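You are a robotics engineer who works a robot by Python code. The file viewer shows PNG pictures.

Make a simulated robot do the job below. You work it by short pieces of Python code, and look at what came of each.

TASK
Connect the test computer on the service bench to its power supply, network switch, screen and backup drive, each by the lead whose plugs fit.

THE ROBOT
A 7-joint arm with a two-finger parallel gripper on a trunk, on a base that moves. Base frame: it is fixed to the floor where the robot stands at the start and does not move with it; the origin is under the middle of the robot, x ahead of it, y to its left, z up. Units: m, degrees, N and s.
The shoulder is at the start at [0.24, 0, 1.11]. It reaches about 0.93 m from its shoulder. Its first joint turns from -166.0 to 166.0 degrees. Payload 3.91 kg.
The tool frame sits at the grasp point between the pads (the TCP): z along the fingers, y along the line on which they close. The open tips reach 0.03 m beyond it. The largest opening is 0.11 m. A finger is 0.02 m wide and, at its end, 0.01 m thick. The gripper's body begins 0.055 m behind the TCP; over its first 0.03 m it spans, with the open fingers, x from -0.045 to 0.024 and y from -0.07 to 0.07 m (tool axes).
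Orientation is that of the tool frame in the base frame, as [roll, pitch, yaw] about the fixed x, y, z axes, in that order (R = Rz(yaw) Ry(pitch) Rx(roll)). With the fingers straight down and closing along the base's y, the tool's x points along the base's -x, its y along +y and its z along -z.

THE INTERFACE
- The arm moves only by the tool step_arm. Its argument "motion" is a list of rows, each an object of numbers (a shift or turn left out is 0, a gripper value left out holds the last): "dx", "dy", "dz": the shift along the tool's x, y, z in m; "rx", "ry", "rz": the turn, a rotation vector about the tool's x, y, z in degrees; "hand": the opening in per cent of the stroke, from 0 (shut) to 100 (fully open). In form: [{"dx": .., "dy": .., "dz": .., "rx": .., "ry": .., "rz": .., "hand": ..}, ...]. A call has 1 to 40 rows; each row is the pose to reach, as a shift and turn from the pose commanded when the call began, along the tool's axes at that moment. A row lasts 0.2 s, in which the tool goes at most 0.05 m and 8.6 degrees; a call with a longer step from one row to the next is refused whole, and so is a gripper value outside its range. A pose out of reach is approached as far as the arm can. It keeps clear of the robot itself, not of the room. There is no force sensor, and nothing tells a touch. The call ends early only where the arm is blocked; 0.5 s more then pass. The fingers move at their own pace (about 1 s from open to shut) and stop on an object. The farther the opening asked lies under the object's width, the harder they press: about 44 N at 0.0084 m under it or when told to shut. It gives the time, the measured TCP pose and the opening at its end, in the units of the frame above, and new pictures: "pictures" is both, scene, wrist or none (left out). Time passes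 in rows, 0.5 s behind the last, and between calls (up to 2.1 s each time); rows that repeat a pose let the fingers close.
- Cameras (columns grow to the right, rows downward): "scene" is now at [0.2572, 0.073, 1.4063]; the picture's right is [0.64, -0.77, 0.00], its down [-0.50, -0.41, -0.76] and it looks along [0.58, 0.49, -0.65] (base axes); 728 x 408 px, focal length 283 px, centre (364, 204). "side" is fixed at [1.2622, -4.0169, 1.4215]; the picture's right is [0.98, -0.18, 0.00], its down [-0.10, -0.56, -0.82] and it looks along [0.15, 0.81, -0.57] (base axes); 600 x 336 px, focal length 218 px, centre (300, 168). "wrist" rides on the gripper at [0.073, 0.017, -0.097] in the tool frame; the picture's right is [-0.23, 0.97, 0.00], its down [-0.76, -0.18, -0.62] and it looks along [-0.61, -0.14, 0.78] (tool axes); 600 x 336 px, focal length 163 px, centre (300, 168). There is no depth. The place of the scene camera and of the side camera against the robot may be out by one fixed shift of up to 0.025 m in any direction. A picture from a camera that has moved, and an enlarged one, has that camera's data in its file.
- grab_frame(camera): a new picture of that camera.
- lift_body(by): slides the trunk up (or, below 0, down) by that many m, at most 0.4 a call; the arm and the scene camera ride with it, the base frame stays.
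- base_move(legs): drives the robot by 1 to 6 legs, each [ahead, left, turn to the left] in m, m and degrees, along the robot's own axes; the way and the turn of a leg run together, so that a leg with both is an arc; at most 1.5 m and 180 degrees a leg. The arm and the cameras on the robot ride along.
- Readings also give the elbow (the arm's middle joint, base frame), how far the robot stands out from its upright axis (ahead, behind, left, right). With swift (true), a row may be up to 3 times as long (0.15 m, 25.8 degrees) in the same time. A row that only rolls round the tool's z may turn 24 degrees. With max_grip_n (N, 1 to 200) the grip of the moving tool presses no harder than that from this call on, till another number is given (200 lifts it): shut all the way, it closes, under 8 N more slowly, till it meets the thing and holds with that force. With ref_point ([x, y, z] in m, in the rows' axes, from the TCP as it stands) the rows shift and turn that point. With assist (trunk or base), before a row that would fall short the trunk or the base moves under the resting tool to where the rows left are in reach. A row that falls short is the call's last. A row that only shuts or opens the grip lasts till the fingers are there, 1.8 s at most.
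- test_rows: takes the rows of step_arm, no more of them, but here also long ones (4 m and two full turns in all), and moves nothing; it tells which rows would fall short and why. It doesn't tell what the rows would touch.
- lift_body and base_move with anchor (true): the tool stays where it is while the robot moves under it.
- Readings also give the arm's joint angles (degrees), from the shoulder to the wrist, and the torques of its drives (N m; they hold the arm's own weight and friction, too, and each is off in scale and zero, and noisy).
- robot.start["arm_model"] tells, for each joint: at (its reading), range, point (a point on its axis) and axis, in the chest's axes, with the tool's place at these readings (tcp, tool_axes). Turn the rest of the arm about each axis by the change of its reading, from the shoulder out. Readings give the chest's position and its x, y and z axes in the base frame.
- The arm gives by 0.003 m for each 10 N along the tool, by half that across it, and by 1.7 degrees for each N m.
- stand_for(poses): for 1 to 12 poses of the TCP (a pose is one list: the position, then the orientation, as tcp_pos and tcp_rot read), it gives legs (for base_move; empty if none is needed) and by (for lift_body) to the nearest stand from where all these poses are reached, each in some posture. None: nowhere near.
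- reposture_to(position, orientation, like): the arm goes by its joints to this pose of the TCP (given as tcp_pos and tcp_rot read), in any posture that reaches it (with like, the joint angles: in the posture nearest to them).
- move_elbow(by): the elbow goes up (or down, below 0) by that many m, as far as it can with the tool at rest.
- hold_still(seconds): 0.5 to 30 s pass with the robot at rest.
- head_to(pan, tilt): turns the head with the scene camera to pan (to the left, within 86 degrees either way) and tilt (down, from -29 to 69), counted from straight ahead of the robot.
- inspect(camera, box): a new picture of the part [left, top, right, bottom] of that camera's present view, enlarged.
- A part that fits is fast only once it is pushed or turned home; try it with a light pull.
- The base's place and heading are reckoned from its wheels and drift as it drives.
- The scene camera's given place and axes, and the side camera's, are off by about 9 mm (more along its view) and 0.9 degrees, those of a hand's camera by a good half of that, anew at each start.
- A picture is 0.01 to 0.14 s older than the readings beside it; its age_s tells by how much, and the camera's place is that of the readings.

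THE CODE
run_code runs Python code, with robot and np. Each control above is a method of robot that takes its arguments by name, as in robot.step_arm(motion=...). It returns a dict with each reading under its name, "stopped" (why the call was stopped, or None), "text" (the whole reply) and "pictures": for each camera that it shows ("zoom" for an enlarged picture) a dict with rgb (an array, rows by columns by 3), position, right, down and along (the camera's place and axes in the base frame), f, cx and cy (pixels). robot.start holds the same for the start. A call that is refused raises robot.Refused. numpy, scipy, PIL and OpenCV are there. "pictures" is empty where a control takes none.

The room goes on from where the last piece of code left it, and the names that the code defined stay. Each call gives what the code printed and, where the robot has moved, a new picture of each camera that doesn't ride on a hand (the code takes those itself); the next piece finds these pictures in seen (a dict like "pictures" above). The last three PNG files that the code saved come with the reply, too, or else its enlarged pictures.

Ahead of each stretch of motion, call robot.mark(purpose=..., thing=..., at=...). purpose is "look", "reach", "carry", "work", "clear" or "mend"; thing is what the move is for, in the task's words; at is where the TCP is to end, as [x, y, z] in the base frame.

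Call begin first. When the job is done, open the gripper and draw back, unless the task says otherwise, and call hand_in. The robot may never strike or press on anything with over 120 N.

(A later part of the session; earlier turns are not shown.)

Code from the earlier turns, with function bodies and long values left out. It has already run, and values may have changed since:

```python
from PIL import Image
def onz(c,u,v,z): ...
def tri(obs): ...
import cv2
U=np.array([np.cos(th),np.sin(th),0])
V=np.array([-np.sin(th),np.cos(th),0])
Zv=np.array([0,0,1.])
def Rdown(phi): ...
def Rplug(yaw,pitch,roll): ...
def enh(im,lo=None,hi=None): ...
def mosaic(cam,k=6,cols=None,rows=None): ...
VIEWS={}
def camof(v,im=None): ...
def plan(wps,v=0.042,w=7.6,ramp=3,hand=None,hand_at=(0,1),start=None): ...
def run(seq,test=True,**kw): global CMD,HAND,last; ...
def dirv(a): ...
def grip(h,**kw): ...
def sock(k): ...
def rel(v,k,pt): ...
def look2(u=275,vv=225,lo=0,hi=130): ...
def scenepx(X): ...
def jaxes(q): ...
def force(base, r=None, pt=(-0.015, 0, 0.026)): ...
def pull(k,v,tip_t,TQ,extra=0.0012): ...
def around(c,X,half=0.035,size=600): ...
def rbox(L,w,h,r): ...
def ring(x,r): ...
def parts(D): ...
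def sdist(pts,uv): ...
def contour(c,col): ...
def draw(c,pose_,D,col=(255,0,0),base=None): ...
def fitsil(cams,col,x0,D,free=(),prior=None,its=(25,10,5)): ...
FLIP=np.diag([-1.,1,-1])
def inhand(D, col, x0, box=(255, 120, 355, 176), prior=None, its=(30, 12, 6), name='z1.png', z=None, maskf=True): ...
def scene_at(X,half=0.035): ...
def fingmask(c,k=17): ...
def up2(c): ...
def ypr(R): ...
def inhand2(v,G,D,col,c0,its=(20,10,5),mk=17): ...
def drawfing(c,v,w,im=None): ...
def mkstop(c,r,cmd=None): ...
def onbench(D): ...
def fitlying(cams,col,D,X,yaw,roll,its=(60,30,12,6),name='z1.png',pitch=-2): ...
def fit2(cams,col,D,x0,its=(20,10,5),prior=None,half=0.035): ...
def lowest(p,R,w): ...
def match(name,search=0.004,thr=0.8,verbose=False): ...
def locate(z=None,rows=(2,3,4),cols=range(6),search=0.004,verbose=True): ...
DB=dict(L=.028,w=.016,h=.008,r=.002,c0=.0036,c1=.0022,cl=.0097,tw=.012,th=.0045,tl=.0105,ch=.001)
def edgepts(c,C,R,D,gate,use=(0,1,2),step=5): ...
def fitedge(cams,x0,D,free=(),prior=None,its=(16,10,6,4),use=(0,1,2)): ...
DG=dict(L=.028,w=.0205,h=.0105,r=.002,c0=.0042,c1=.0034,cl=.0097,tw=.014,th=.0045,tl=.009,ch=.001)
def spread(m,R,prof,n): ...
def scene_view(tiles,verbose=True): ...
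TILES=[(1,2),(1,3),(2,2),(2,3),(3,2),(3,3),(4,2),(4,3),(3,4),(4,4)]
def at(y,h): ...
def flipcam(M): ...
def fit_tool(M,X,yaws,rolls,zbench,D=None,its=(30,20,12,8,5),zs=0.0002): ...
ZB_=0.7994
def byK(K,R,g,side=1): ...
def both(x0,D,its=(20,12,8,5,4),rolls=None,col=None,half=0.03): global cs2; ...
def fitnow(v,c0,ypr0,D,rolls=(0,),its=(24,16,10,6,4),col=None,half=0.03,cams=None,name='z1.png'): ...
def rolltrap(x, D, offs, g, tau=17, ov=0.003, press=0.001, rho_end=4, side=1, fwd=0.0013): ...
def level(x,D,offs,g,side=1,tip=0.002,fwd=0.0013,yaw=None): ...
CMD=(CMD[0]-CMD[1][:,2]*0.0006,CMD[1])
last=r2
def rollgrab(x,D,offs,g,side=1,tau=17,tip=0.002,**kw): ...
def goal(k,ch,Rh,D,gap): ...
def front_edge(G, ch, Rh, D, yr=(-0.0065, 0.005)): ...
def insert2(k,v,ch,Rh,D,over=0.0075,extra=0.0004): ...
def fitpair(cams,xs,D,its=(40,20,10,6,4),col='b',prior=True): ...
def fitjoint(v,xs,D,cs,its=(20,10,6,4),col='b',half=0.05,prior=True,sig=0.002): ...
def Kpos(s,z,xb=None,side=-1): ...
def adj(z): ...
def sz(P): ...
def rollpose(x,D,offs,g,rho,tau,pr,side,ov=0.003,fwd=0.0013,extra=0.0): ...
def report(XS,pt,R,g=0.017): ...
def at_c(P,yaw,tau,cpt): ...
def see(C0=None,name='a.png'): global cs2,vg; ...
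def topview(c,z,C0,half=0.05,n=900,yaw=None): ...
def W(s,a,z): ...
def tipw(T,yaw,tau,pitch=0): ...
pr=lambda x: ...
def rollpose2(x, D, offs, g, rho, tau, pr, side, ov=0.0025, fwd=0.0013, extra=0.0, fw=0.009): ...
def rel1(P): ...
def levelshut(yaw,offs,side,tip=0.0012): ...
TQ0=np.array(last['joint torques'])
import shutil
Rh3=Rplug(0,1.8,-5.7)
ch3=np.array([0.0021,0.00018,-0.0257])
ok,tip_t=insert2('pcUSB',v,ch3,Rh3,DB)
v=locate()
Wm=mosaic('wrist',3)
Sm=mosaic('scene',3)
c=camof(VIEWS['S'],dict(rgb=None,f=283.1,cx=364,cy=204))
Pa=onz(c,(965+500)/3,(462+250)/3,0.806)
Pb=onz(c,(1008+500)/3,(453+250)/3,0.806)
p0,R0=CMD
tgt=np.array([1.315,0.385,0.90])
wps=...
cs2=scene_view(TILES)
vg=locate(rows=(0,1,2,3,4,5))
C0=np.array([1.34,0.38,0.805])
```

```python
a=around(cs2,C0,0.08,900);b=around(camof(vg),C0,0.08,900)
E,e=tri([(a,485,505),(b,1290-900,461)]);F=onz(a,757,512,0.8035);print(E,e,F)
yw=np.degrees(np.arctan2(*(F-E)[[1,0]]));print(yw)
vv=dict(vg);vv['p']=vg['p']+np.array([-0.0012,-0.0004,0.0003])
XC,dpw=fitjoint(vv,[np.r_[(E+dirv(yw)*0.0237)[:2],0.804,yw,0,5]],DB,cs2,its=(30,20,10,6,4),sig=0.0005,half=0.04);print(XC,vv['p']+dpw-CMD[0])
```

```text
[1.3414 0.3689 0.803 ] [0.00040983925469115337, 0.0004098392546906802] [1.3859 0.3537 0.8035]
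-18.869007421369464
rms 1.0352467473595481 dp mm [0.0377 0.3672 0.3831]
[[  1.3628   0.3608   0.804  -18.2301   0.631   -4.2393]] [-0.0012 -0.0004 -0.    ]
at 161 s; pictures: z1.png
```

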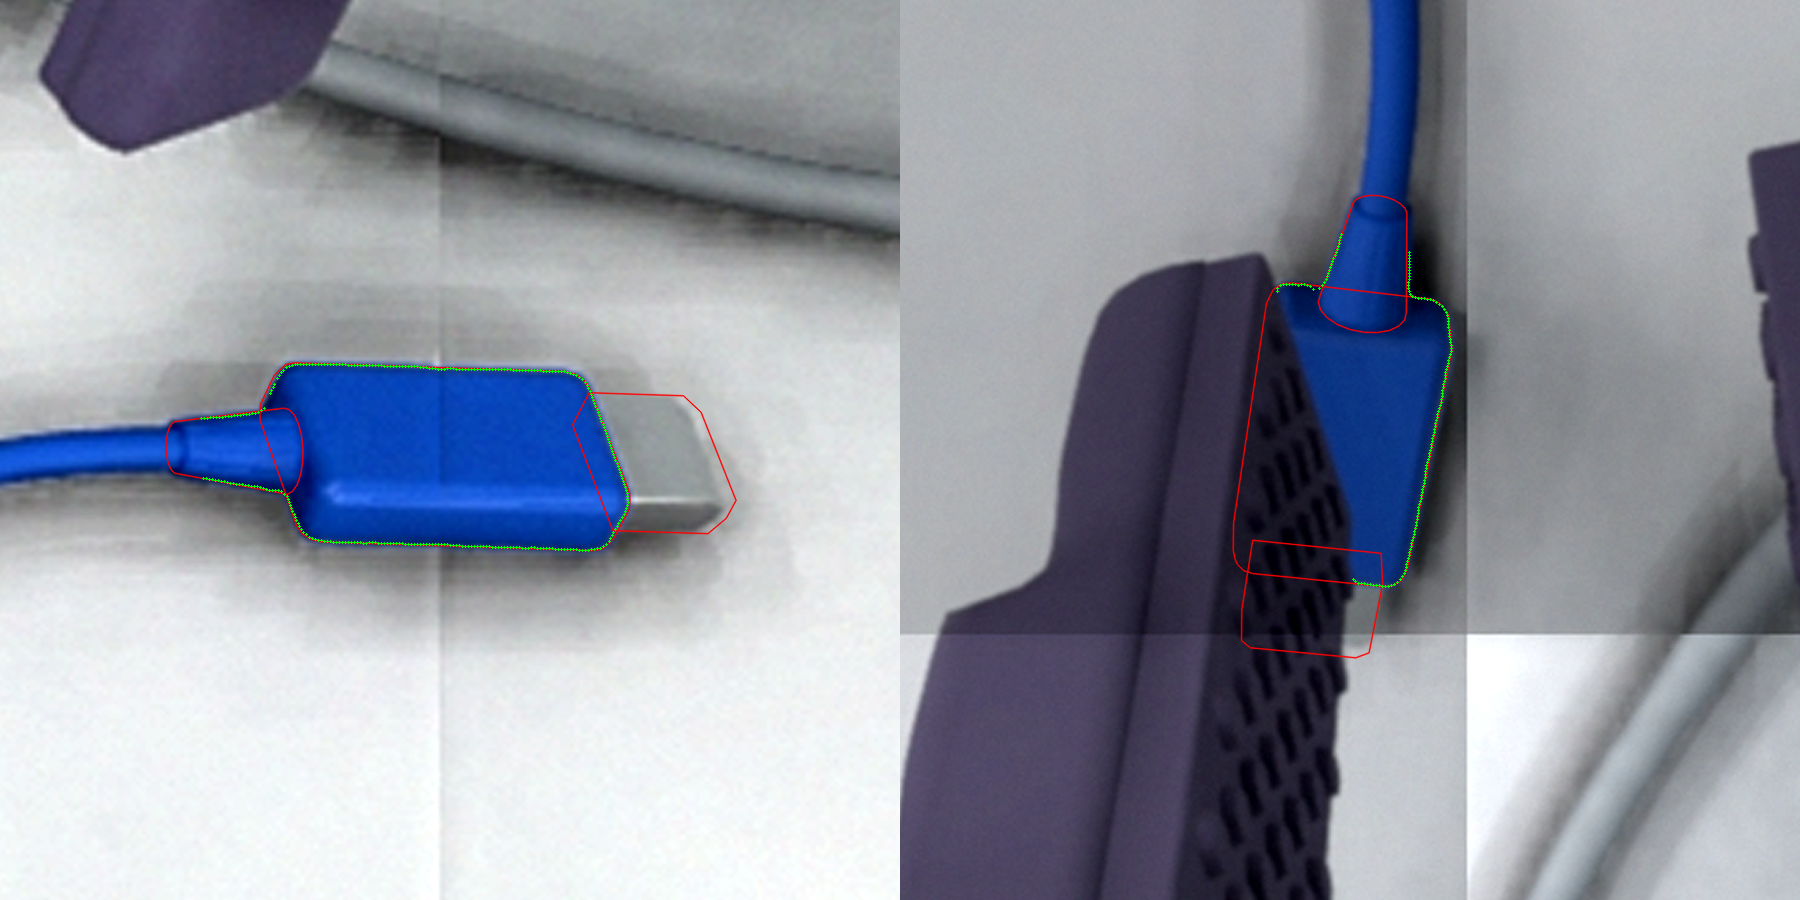

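```python
x2=XC[0];offs=np.array([-0.0012,-0.0004,0.0001])
Tg=x2[:3]-dirv(x2[3])*0.0015;Tg[2]=ZB_+0.0014
wps=[tipw(Tg+Zv*0.028-dirv(x2[3])*0.003,x2[3]+1,-1.5),tipw(Tg+Zv*0.009,x2[3],-1.5),tipw(Tg,x2[3],-1.5)]
seq=plan(wps,v=0.018,w=5);print([round(float(lowest(p+offs,R,0.026)-ZB_)*1e3,1) for p,R,h in seq])
seq[-1]=(seq[-1][0],seq[-1][1],0.);seq+=[(seq[-1][0]+Zv*-0.0001*k,seq[-1][1],0.) for k in (1,2)]
robot.mark(purpose='reach',thing='second USB lead plug',at=[float(x) for x in seq[-1][0]])
run(seq)
cs2=scene_view(TILES,False);vg=locate()
vv=dict(vg);vv['p']=vg['p']+np.array([-0.0012,-0.0004,0.0003])
xq,chB,RhB=fitnow(vv,(0.0015,0,-0.027),(0,0),DB,rolls=(0,),col='b')
```

```text
[69.4, 66.7, 60.3, 51.8, 41.7, 30.8, 16.3, 6.0, 0.8]
t 163.1 tcp [1.3632 0.3624 0.8339] err mm [ 0.4 -0.   3. ] deg [ 0.13 -0.25  0.03] grip 0.0145 q [62.7, 82.3, -93.6, 86.2, 82.8, -87.3, 102.8] elbow [1.2977, 0.0133, 1.0674] tq [0.55, 17.85, 7.85, 1.13, 0.04, 0.07, 0.04] chest [0.8885, -0.0954, 1.1183]
few features []
world [  1.3631   0.3615   0.8041 -18.1178  -0.1028  -0.2343] rms 1.55 
in tool [  1.6    0.1  -29.52] [ 0.1 -0.   1.2]
at 163 s; pictures: scene, side, z1.png
```

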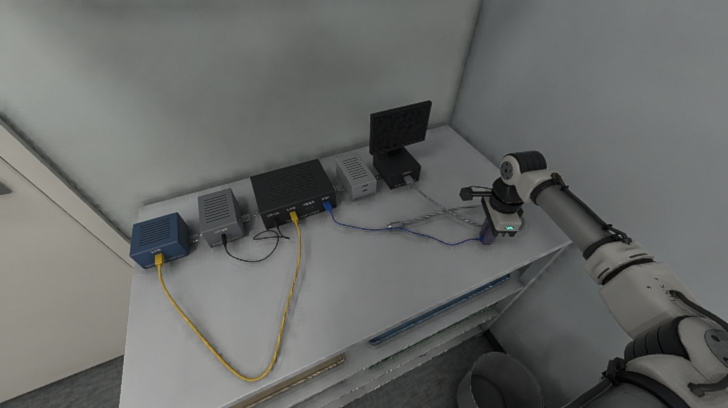

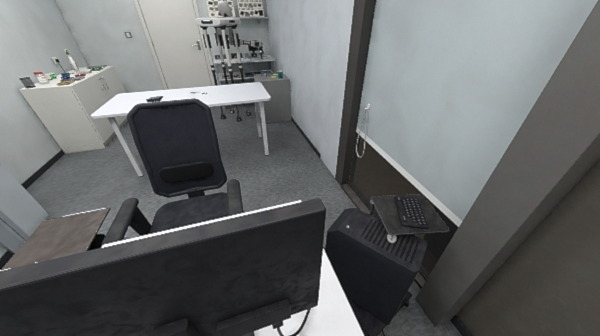

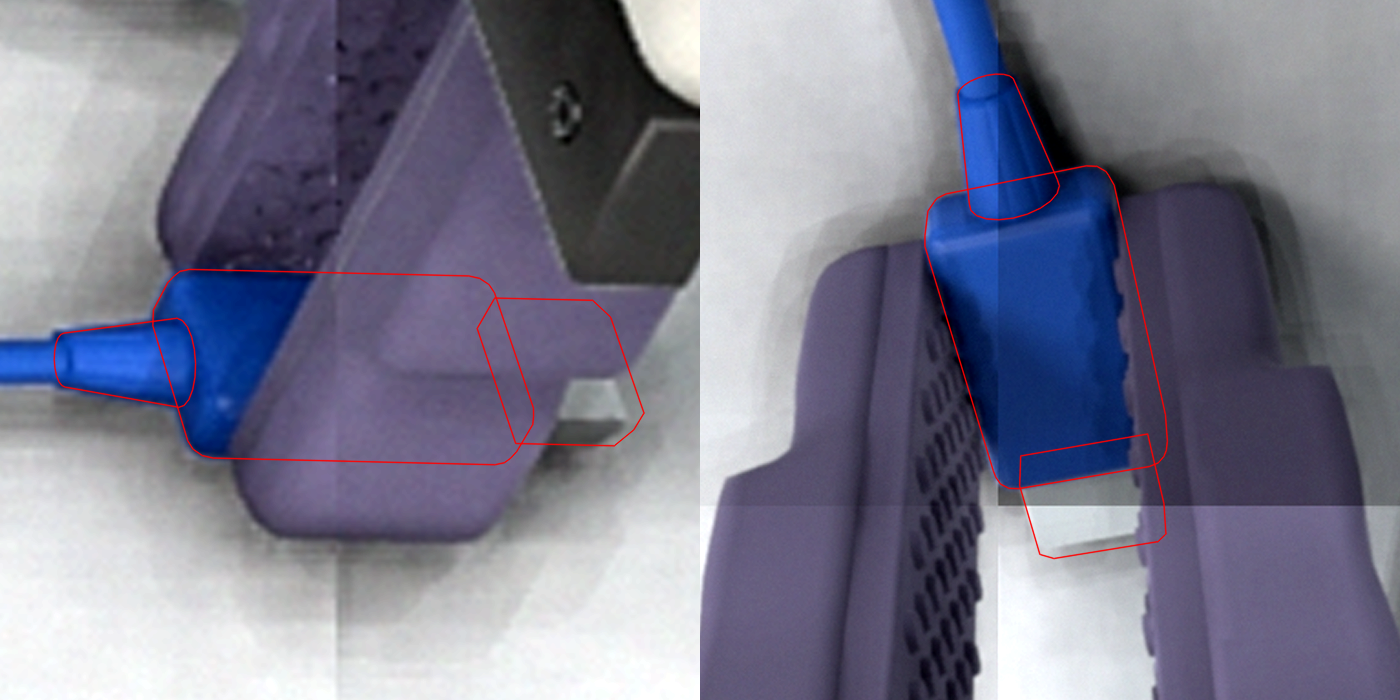

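```python
pre,Rg,tip_t=goal('dr',chB,RhB,DB,0.0045);pre=pre+0.0009*U;print(pre,ypr(Rg@FLIP))
wps=[(np.array([1.355,0.362,0.86]),Rplug(-14,0,-1.5)@FLIP),(np.array([1.27,0.372,0.905]),Rdown(25)),(np.array([1.17,0.41,0.915]),Rdown(70)),(pre-V*0.075+Zv*0.03+U*0.003,Rg),(pre-V*0.018+Zv*0.003,Rg),(pre,Rg)]
robot.mark(purpose='carry',thing='second USB lead plug to the backup drive',at=[float(x) for x in pre])
run(plan(wps,v=0.03,w=7));TQ0=np.array(last['joint torques'])
cs2=scene_view(TILES);v=locate()
G3,z_=look2(*scenepx(sock('dr')-V*0.015),hi=200);shutil.copy('z1.png','a.png')
xq,ch2,Rh2=fitnow(v,chB,ypr(RhB)[:2],DB,rolls=(ypr(RhB)[2],),col='b',its=(14,8,5,4))
print(front_edge(G3,ch2,Rh2,DB,yr=(-0.005,0.003)));print(rel(v,'dr',goal('dr',ch2,Rh2,DB,0)[2])*1e3)
```

```text
[1.1125 0.5579 0.8647] [97.4912  0.0049 -1.184 ]
t 168.0 tcp [1.1113 0.5577 0.8651] err mm [-1.2 -0.2  0.4] deg [0.09 0.1  0.01] grip 0.0145 q [28.2, 85.9, -92.1, 81.5, 85.2, -87.5, 16.7] elbow [1.2195, 0.2153, 1.0905] tq [-0.42, 19.57, 9.19, 0.46, -0.01, 0.15, 0.03] chest [0.8895, -0.0945, 1.1153]
scene n 32 [-0.42  0.05  5.55] [ 0.01   0.023 -0.005] rms 0.10
locate n 13 rms 0.20 p-cmd UVZ mm [-1.57 -0.34 -0.28] rot UVZ [ 0.13  0.04 -0.02]
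world [ 1.1111  0.5592  0.8346 97.5034  0.3071 -1.2427] rms 1.48 
in tool [  1.79   0.24 -29.81] [ 0.   0.4 -0.1]
(np.float64(-0.4071211545811179), np.float64(-0.09898419362108977), np.float64(0.027084818358455172))
[-0.7934 -4.5836 -0.7022]
at 168 s; pictures: scene, side, a.png, z1.png
```

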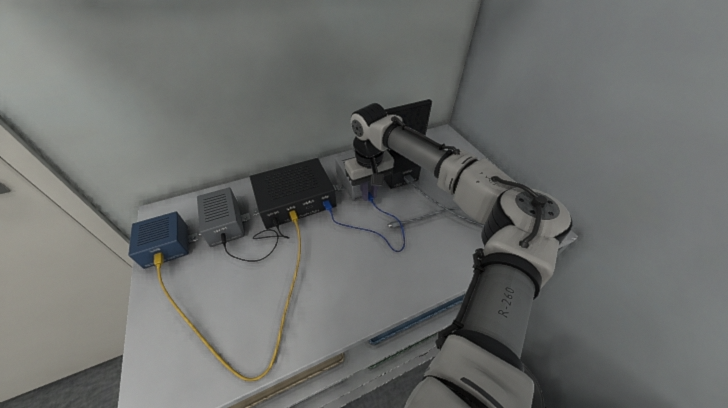

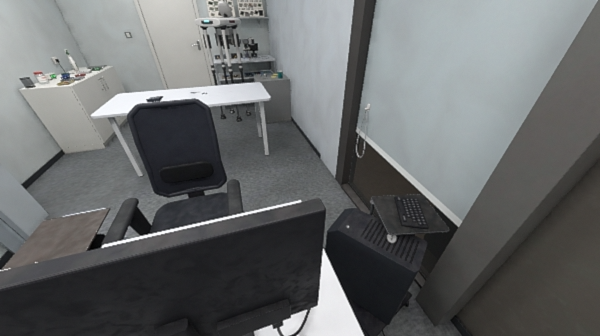

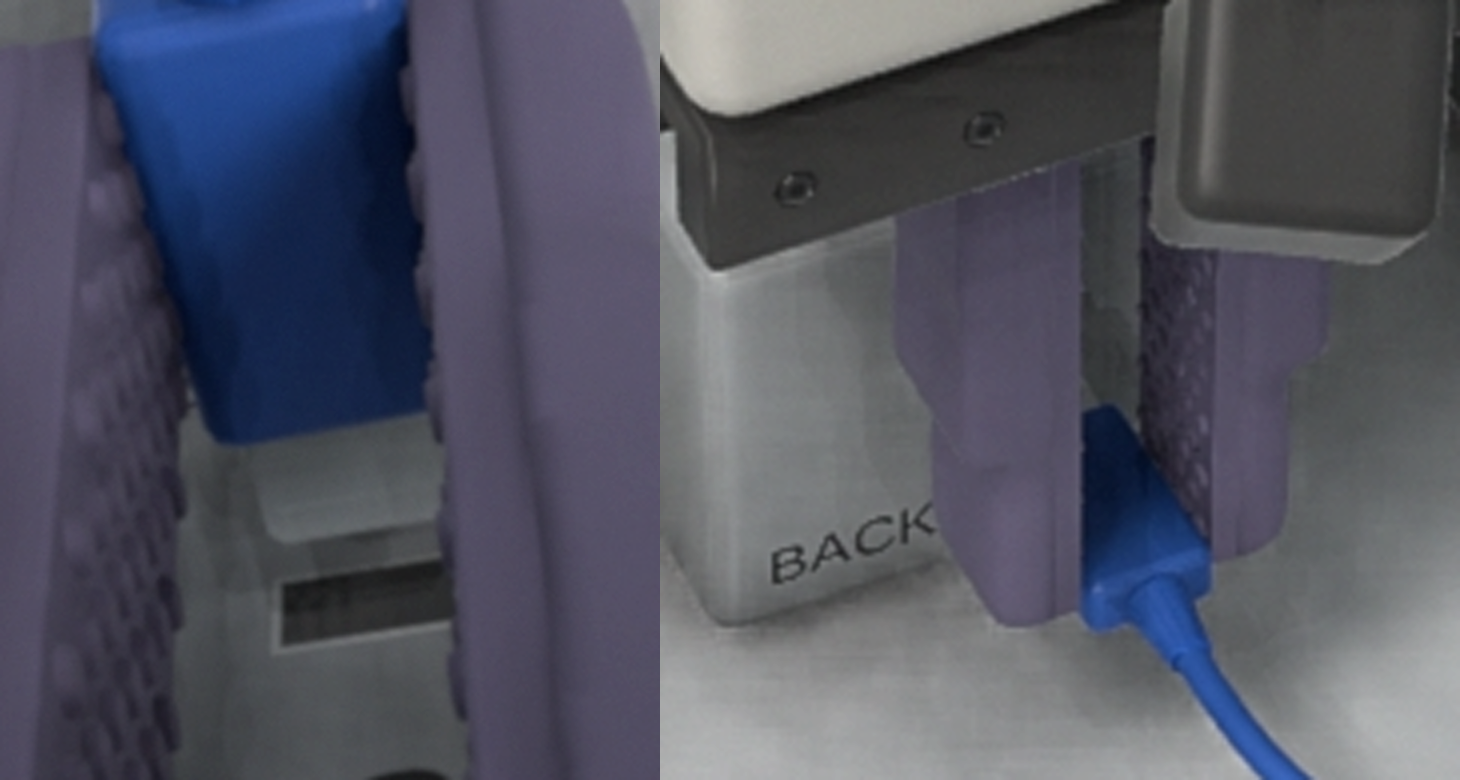

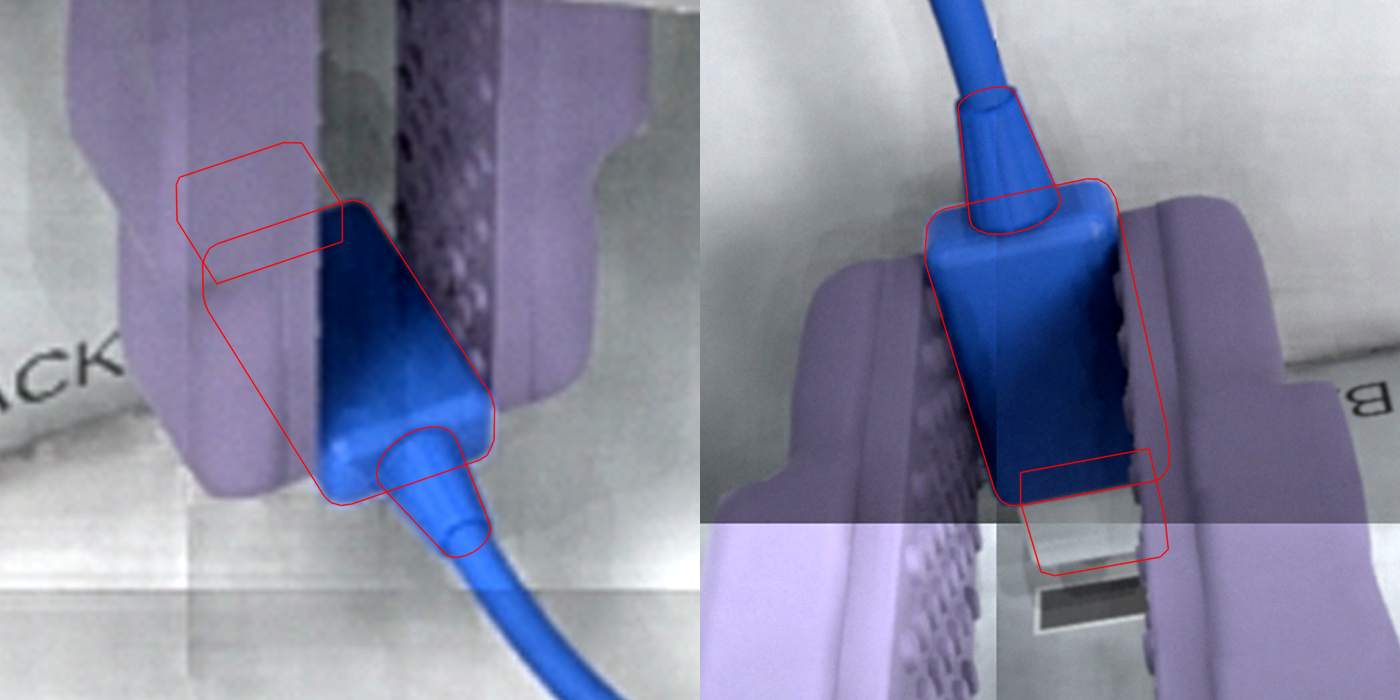

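```python
Rh3=Rplug(0,0.3,-0.3);ch3=np.array([0.00175,0.0002,-0.0298])
robot.mark(purpose='work',thing='second USB lead plug into the backup drive',at=[float(x) for x in CMD[0]+V*0.015])
ok,tip_t=insert2('dr',v,ch3,Rh3,DB);print('force',force(TQ0))
v=locate();d=rel(v,'dr',tip_t);print(d*1e3)
G3,z_=look2(*scenepx(sock('dr')-V*0.015),hi=200)
```

```text
t 170.0 tcp [1.1139 0.5668 0.8659] err mm [  2.9 -13.5   0.7] deg [-3.15 -0.37 -0.4 ] grip 0.015 q [24.5, 85.5, -91.4, 74.6, 87.1, -90.4, 13.7] elbow [1.2094, 0.23, 1.0865] tq [-10.08, 25.35, 17.32, -1.43, -2.56, 8.77, -0.16] chest [0.8911, -0.0989, 1.1165]
force [ 1.9 38.9 -0.5]
locate n 12 rms 0.22 p-cmd UVZ mm [  0.18 -14.31   0.57] rot UVZ [-3.07  0.09 -0.5 ]
[ 1.9352  2.2332 -0.5474]
at 170 s; pictures: scene, side, z1.png
```

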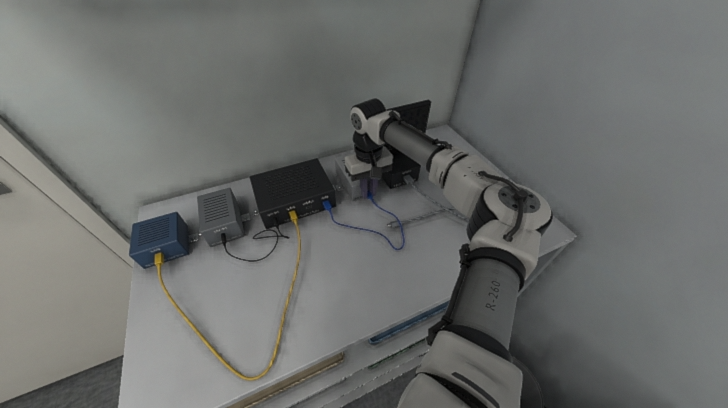

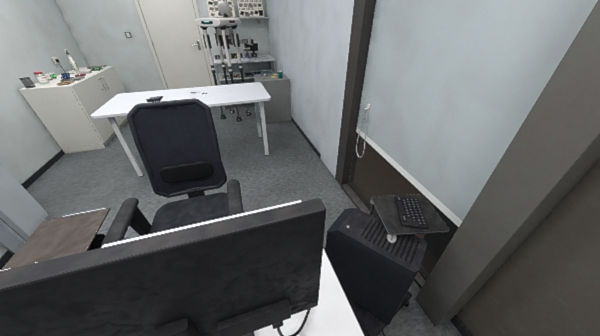

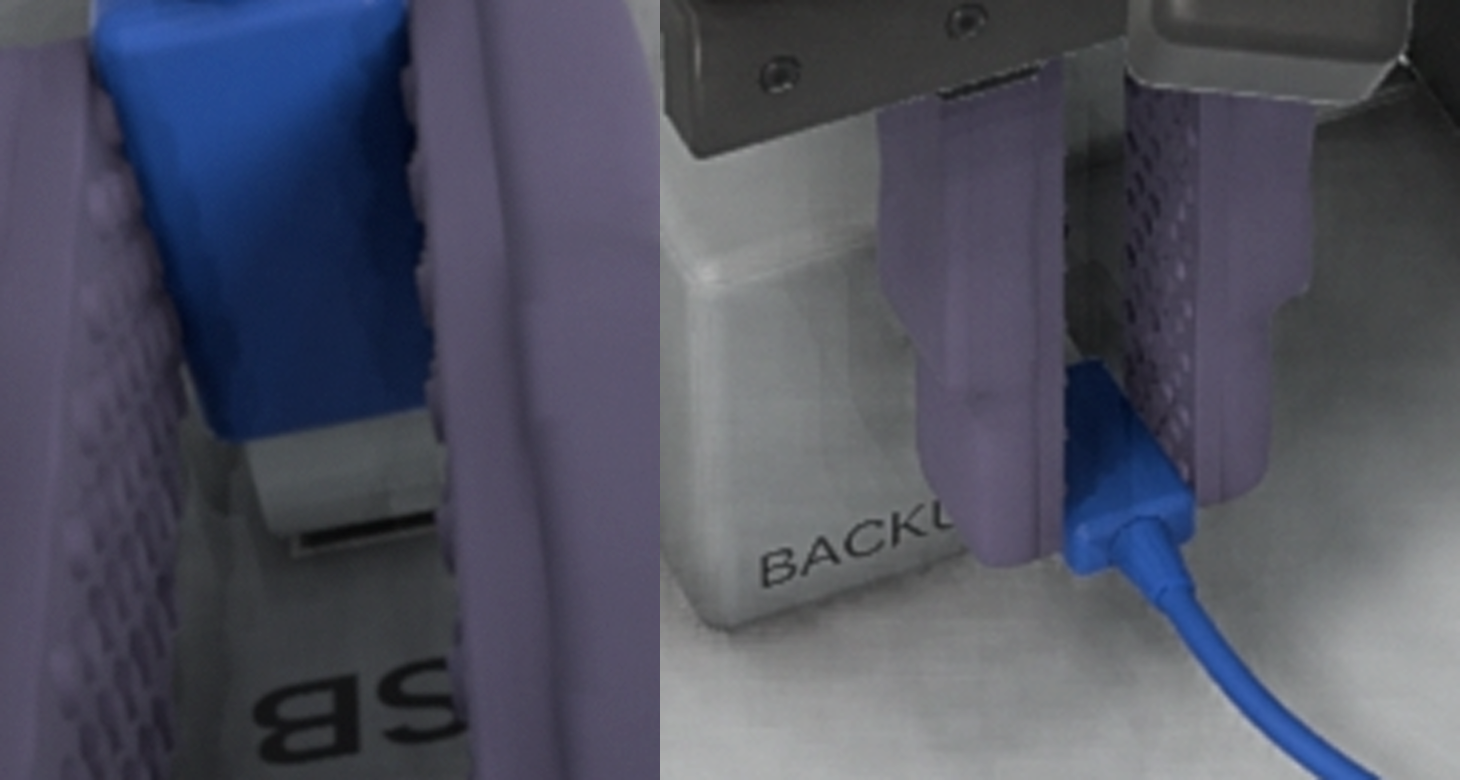

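```python
p0,R0=CMD
robot.mark(purpose='mend',thing='second USB lead plug into the backup drive',at=[float(x) for x in p0-V*0.0185])
run(plan([(p0-V*0.0165,R0),(p0-V*0.0185-U*0.0008,R0)],v=0.005,ramp=1))
cs2=scene_view(TILES);v=locate()
G3,z_=look2(*scenepx(sock('dr')-V*0.015),hi=200);shutil.copy('z1.png','a.png')
xq,ch2,Rh2=fitnow(v,ch3,ypr(Rh3)[:2],DB,rolls=(ypr(Rh3)[2],),col='b',its=(14,8,5,4))
print(front_edge(G3,ch2,Rh2,DB,yr=(-0.005,0.003)));print(rel(v,'dr',goal('dr',ch2,Rh2,DB,0)[2])*1e3, force(TQ0))
```

```text
t 171.3 tcp [1.1116 0.5627 0.8645] err mm [-1.1  0.8 -0.7] deg [ 0.03 -0.05 -0.  ] grip 0.0148 q [27.7, 85.1, -90.9, 79.7, 85.5, -88.0, 15.3] elbow [1.22, 0.2161, 1.0832] tq [0.37, 19.85, 9.33, 0.91, 0.13, 0.06, -0.01] chest [0.8898, -0.0943, 1.1164]
scene n 31 [-0.52  0.19  5.49] [ 0.013  0.008 -0.016] rms 0.09
locate n 13 rms 0.17 p-cmd UVZ mm [-1.15  0.29  0.35] rot UVZ [ 0.05 -0.01 -0.07]
world [ 1.1109  0.5634  0.8359 97.9713  0.2902  0.4728] rms 1.54 
in tool [  1.29   0.29 -29.66] [0.4 0.5 0.2]
(np.float64(-0.783424127035753), np.float64(-0.07404742892006538), np.float64(0.043302106221206414))
[-0.5918 -0.4605  0.6446] [-0.4 -0.7  0.9]
at 171 s; pictures: scene, side, a.png, z1.png
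```

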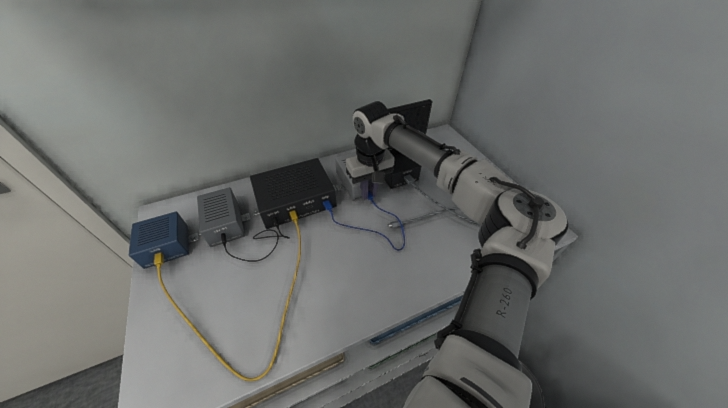

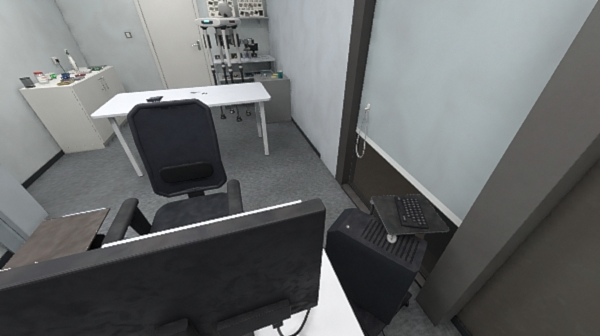

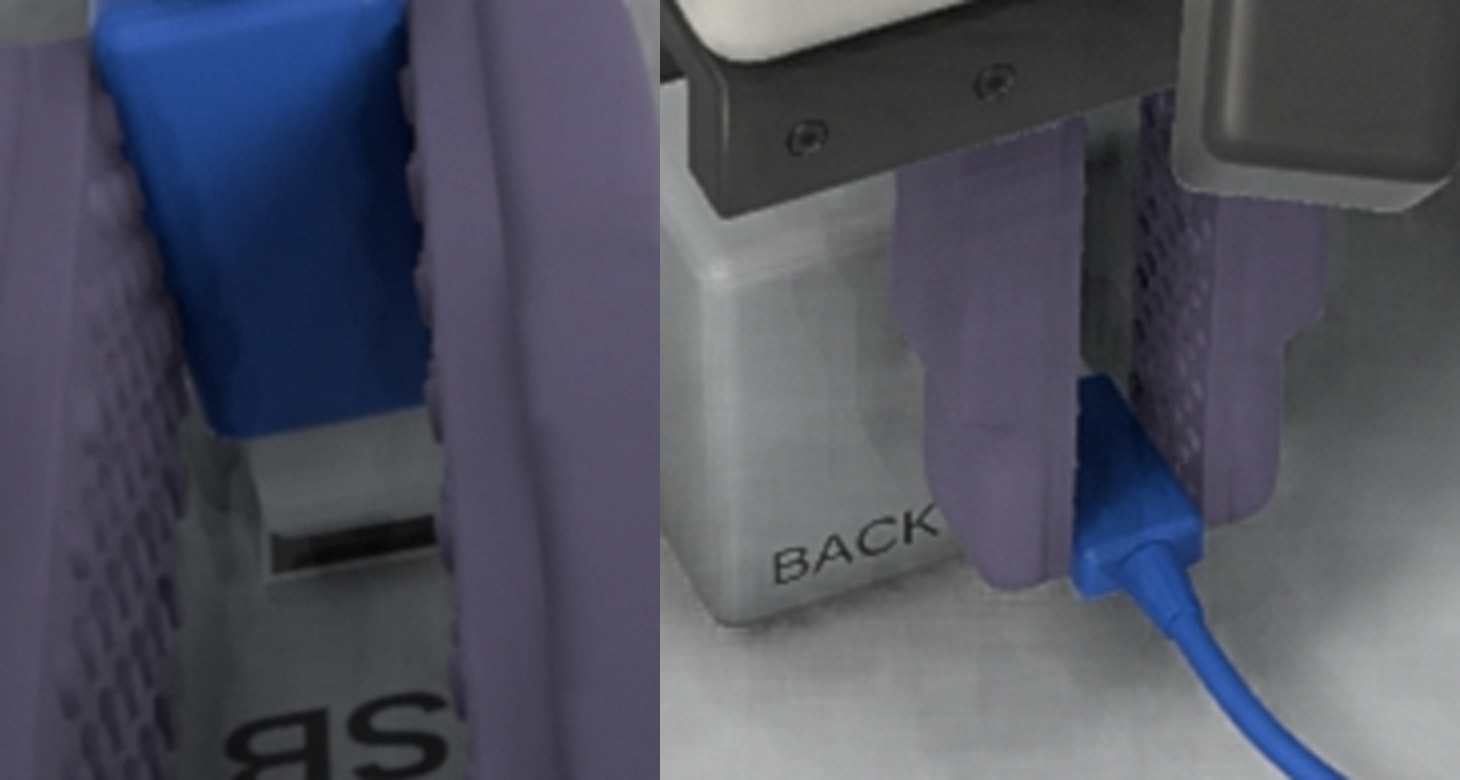

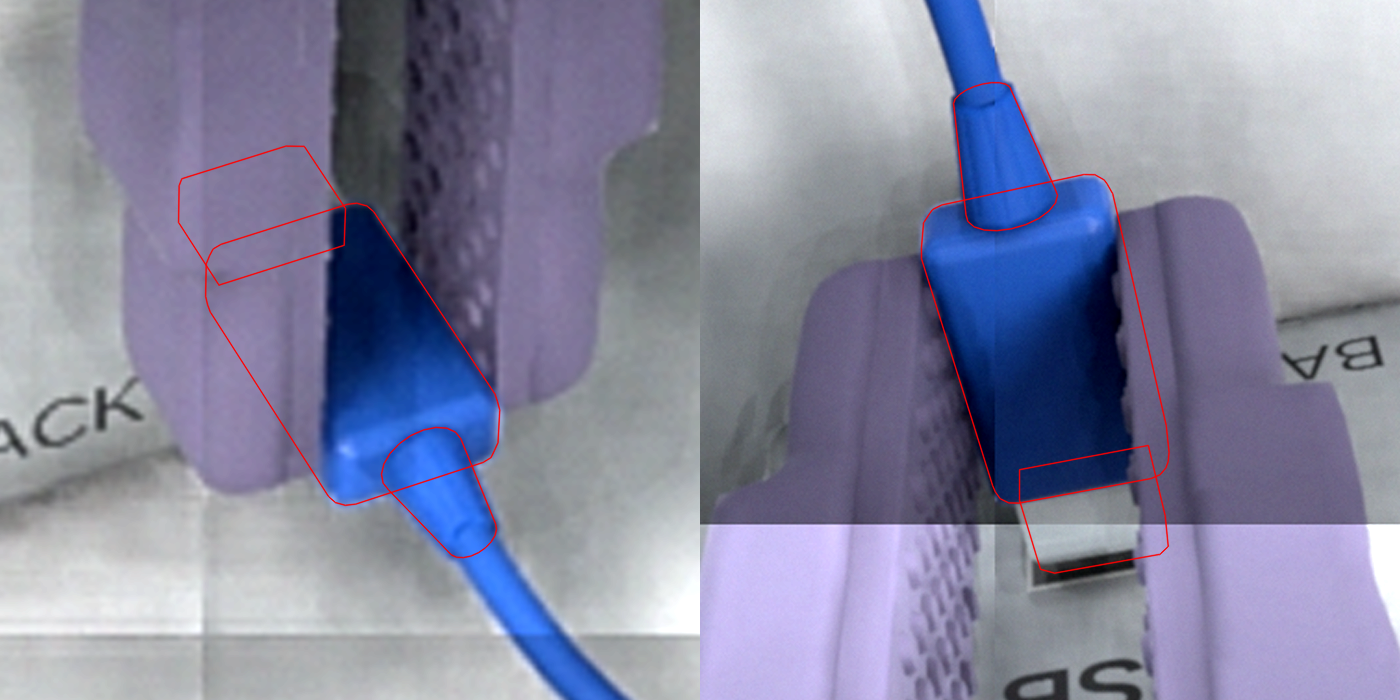

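```python
ch3=np.array([0.00135,0.00025,-0.0297]);Rh3=Rplug(0.2,0.4,-0.3);tip_t=goal('dr',ch3,Rh3,DB,0)[2];print(rel(v,'dr',tip_t)*1e3)
p0,R0=CMD;pc_=p0+U*0.0002-Zv*0.0006
robot.mark(purpose='work',thing='second USB lead plug into the backup drive',at=[float(x) for x in p0+V*0.011])
run([(pc_,R0,None)]+[(pc_+V*0.001*k,R0,None) for k in (0.7,1.7,3,4.5)])
v=locate();d=rel(v,'dr',tip_t);print(d*1e3,force(TQ0))
if d[1]>0.002:
    run(plan([(CMD[0]+V*(0.0104-d[1]+0.0068+(v['p']-CMD[0])@V),R0)],v=0.0035,ramp=1));print('force',force(TQ0))
    v=locate();d=rel(v,'dr',tip_t);print(d*1e3)
G3,z_=look2(*scenepx(sock('dr')-V*0.015),hi=200)
```

```text
[-0.4525 -0.4016  0.6581]
t 172.4 tcp [1.1127 0.5641 0.8654] err mm [ 0.4 -2.3  0.8] deg [-0.07 -0.07 -0.  ] grip 0.0148 q [27.0, 85.3, -91.5, 78.6, 85.9, -87.5, 15.0] elbow [1.2171, 0.2194, 1.0856] tq [-0.72, 20.63, 9.64, 0.9, -0.03, 0.44, 0.03] chest [0.8904, -0.0956, 1.1184]
locate n 13 rms 0.20 p-cmd UVZ mm [-0.76 -1.58  0.35] rot UVZ [-0.08 -0.   -0.11]
[ 0.1473  2.1575 -0.0038] [-0.2  1.1  1.2]
t 173.4 tcp [1.1124 0.574  0.8657] err mm [ 1.9 -5.7  1.1] deg [-1.17 -0.11 -0.  ] grip 0.0148 q [24.7, 85.2, -91.2, 75.0, 86.3, -88.6, 13.5] elbow [1.2064, 0.231, 1.0883] tq [-2.87, 22.95, 12.5, -0.69, -1.26, 3.42, 0.04] chest [0.8909, -0.0964, 1.117]
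force [ 2.  14.9  1.1]
locate n 6 rms 0.27 p-cmd UVZ mm [-1.01 -6.29  0.68] rot UVZ [-1.14  0.1   0.06]
[-0.2323 10.3462 -0.142 ]
at 173 s; pictures: scene, side, z1.png
```

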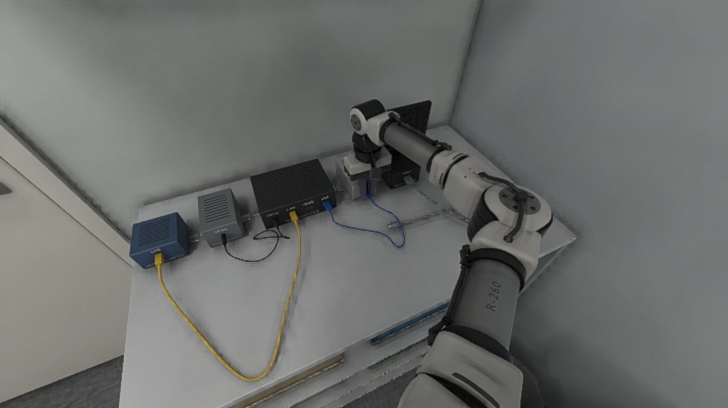

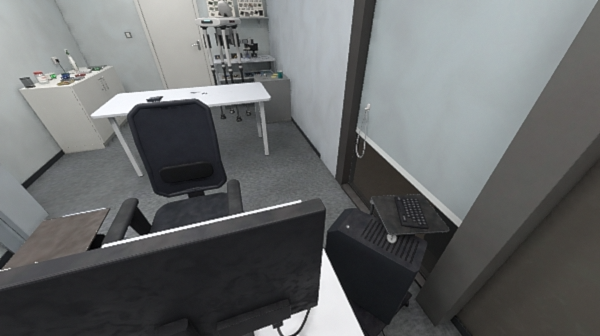

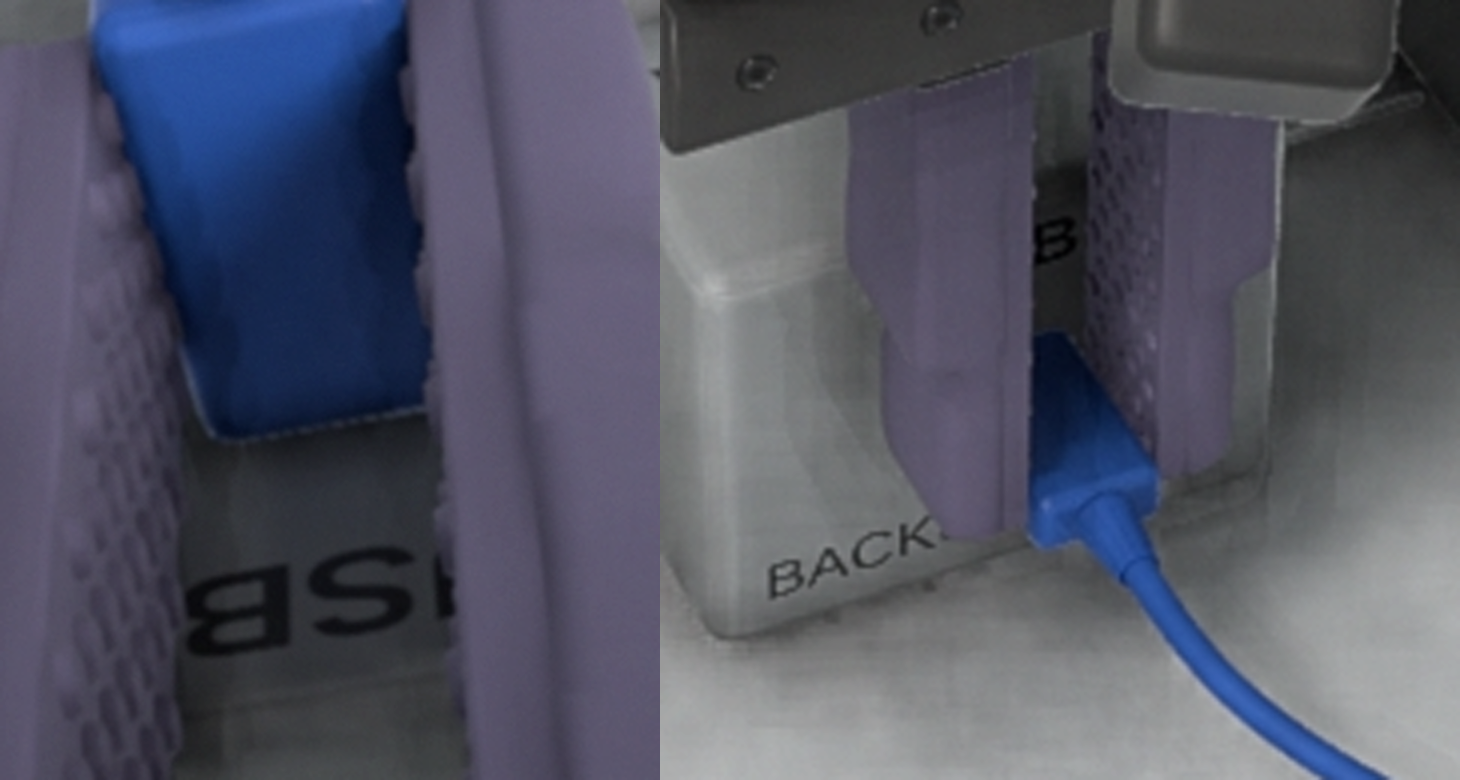

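```python
robot.mark(purpose='work',thing='second USB lead plug, light pull',at=[float(x) for x in v['p']])
v2=pull('dr',v,tip_t,TQ0)
cs2=scene_view(TILES);vg=locate(rows=(0,1,2,3,4))
Image.fromarray(cv2.resize(vg['im']['rgb'],(1800,1008),interpolation=cv2.INTER_AREA)).save('a.png')
C0=np.array([1.15,0.465,0.81])
Image.fromarray(np.hstack([enh(around(c_,C0,0.09,900)['rgb']) for c_ in (cs2,camof(vg))])).save('b.png')
```

```text
t 174.0 tcp [1.1115 0.5728 0.8639] err mm [ 0.   0.5 -0.7] deg [ 0.05 -0.15 -0.  ] grip 0.0148 q [25.8, 85.1, -91.1, 76.9, 85.5, -87.6, 14.4] elbow [1.2155, 0.2252, 1.0877] tq [0.17, 19.51, 9.26, 1.61, 0.52, -0.15, 0.02] chest [0.8896, -0.0964, 1.1171]
force [-1.7 -2.   1.2]
locate n 7 rms 0.21 p-cmd UVZ mm [-1.17  0.61  0.32] rot UVZ [-0.03 -0.09 -0.04]
before [-0.2323 10.3462 -0.142 ] after [-0.2493 10.3432 -0.0141]
scene n 31 [-0.42  0.37  7.57] [ 0.015  0.005 -0.012] rms 0.06
locate n 9 rms 0.25 p-cmd UVZ mm [-1.14  0.6   0.35] rot UVZ [-0.03 -0.08 -0.04]
at 174 s; pictures: scene, side, a.png, b.png
```

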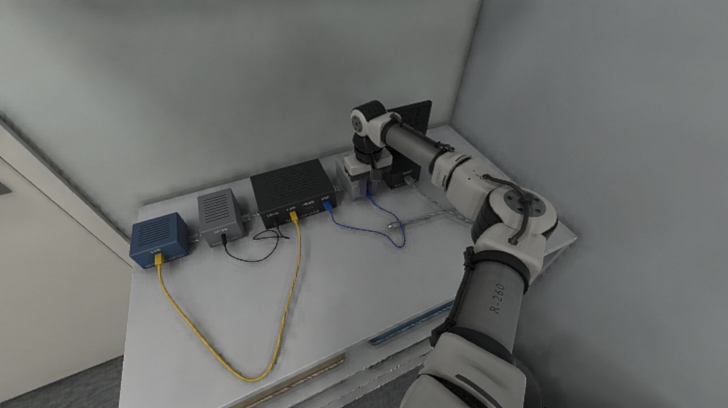

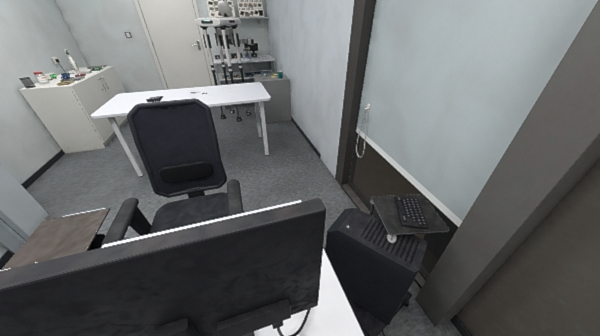

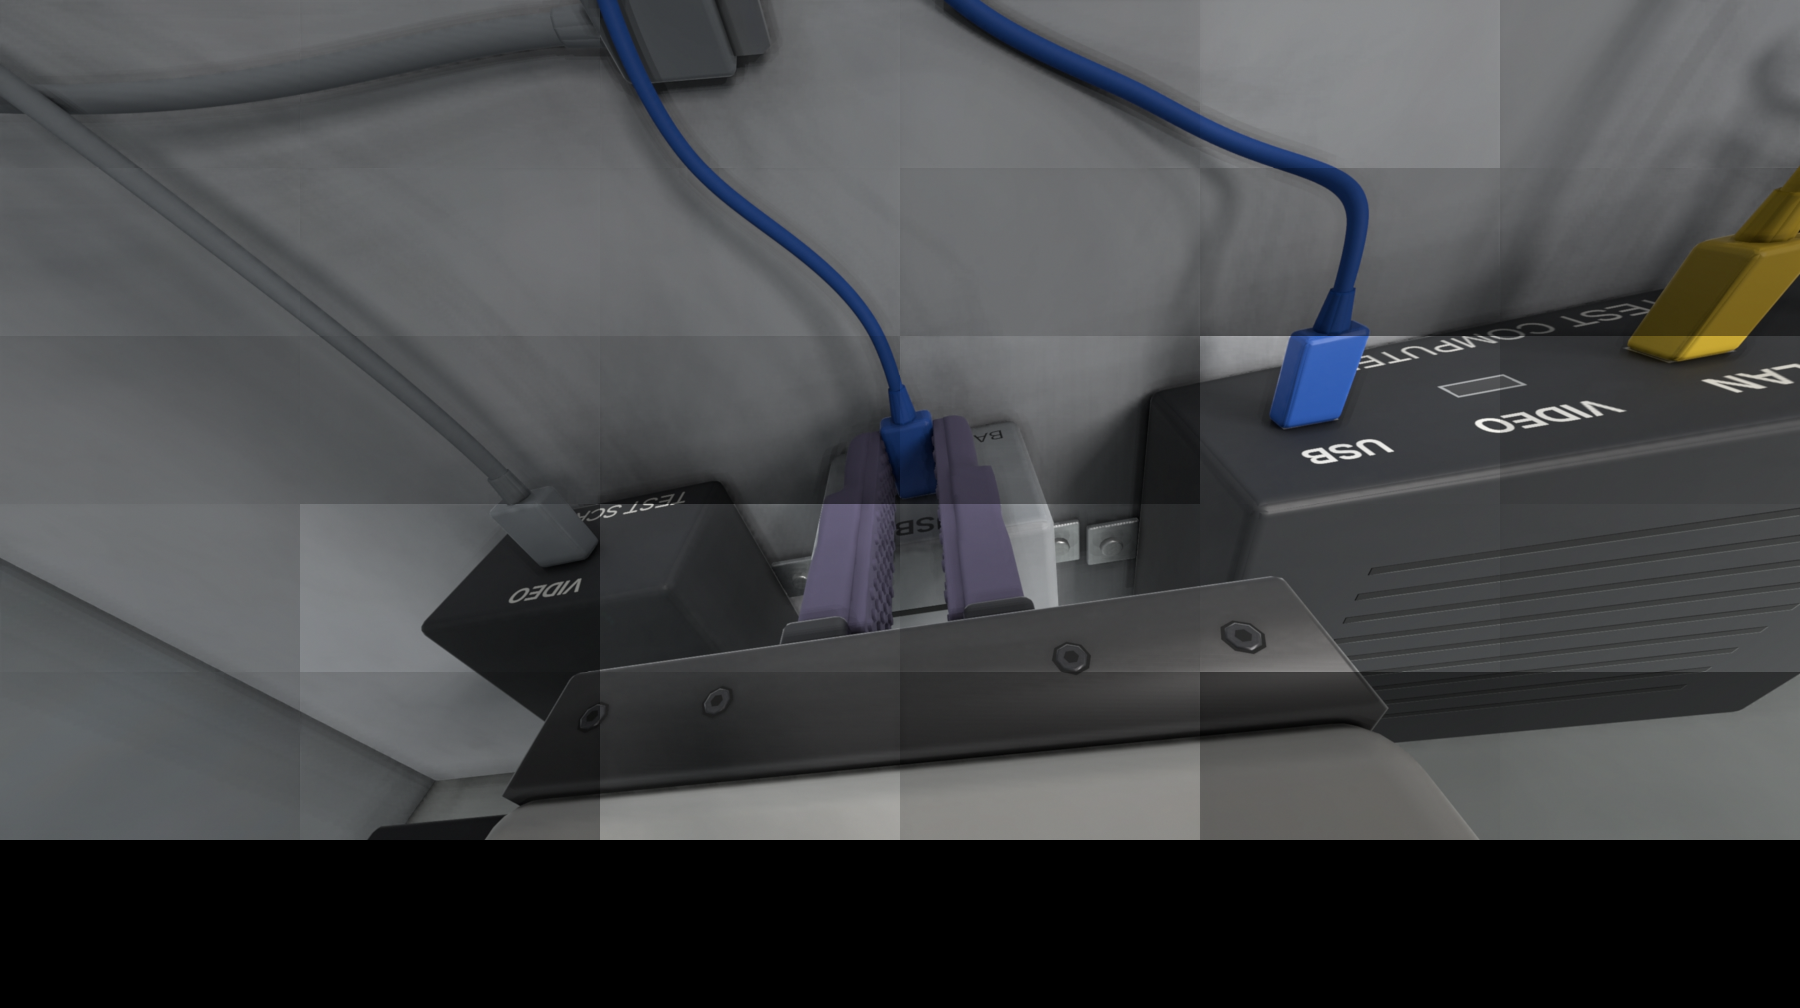

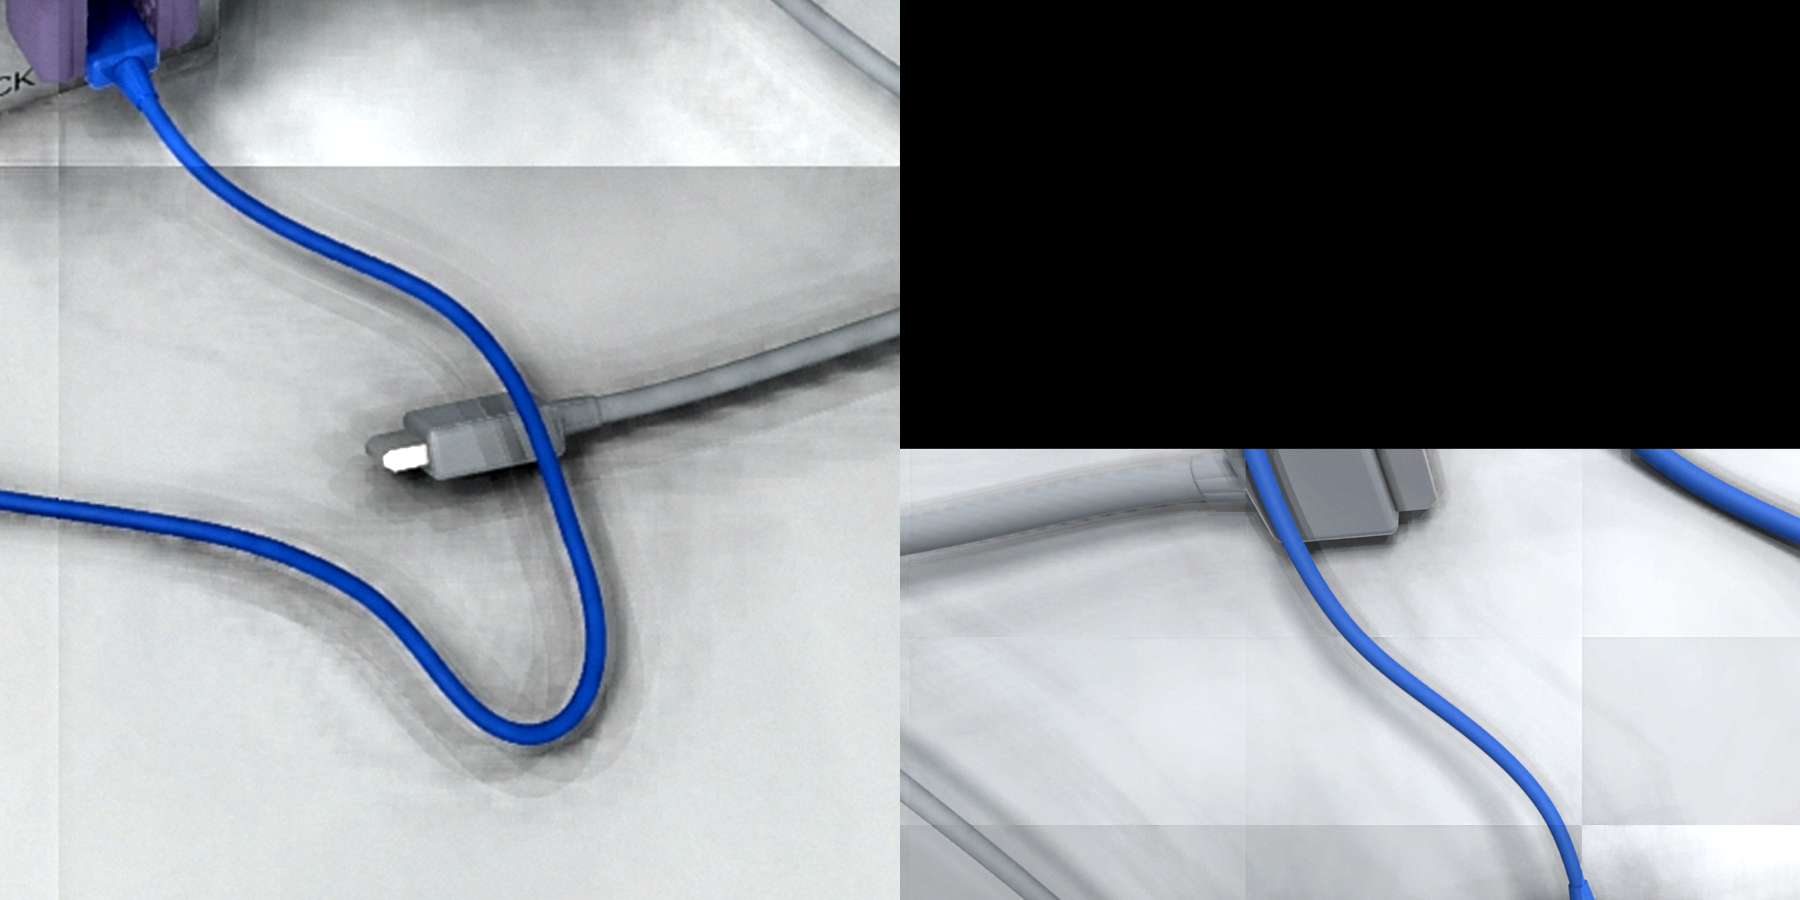

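```python
a=around(cs2,C0,0.09,900);b=around(camof(vg),C0,0.09,900)
E,e=tri([(a,600,410),(b,1197-900,478)]);F=onz(a,375,450,0.8105);print(E,e,F);yw=np.degrees(np.arctan2(*(F-E)[[1,0]]))%360;print(yw)
Cg=E+dirv(yw)*0.0237;Cg[2]=0.8107
cams=[fingmask(around(c_,Cg,0.035,700),11) for c_ in (cs2,camof(vg))]
for c_ in cams:
    im=c_['rgb'].astype(np.float32);bl=cv2.dilate(((im[...,2]-im[...,0]>25)|(im.sum(2)<5)).astype(np.uint8),np.ones((21,21)))>0;c_['mask']&=~bl
best=None
for ro in (40,50,60):
    r_=fitedge(cams,np.r_[Cg,yw,0,ro],DG,its=(24,16,10,6,4));print(r_[0],r_[2])
    if best is None or r_[2]<best[2]: best=r_
xg=best[0];Image.fromarray(np.hstack([draw(c_,best[1][:2],DG) for c_ in cams])).save('z1.png')
```

```text
[1.1825 0.4657 0.8104] [9.006103448748728e-06, 9.006103449061024e-06] [1.1354 0.4689 0.8105]
176.1576364524776
[  1.1582   0.4672   0.8098 177.6732  -0.1895  39.5233] 0.522239622451651
[  1.1582   0.4672   0.8098 177.6861  -0.2179  39.5427] 0.520026273507134
[  1.1593   0.469    0.807  177.9005  -0.2044  69.3025] 0.8347341038883259
at 174 s; pictures: z1.png
```

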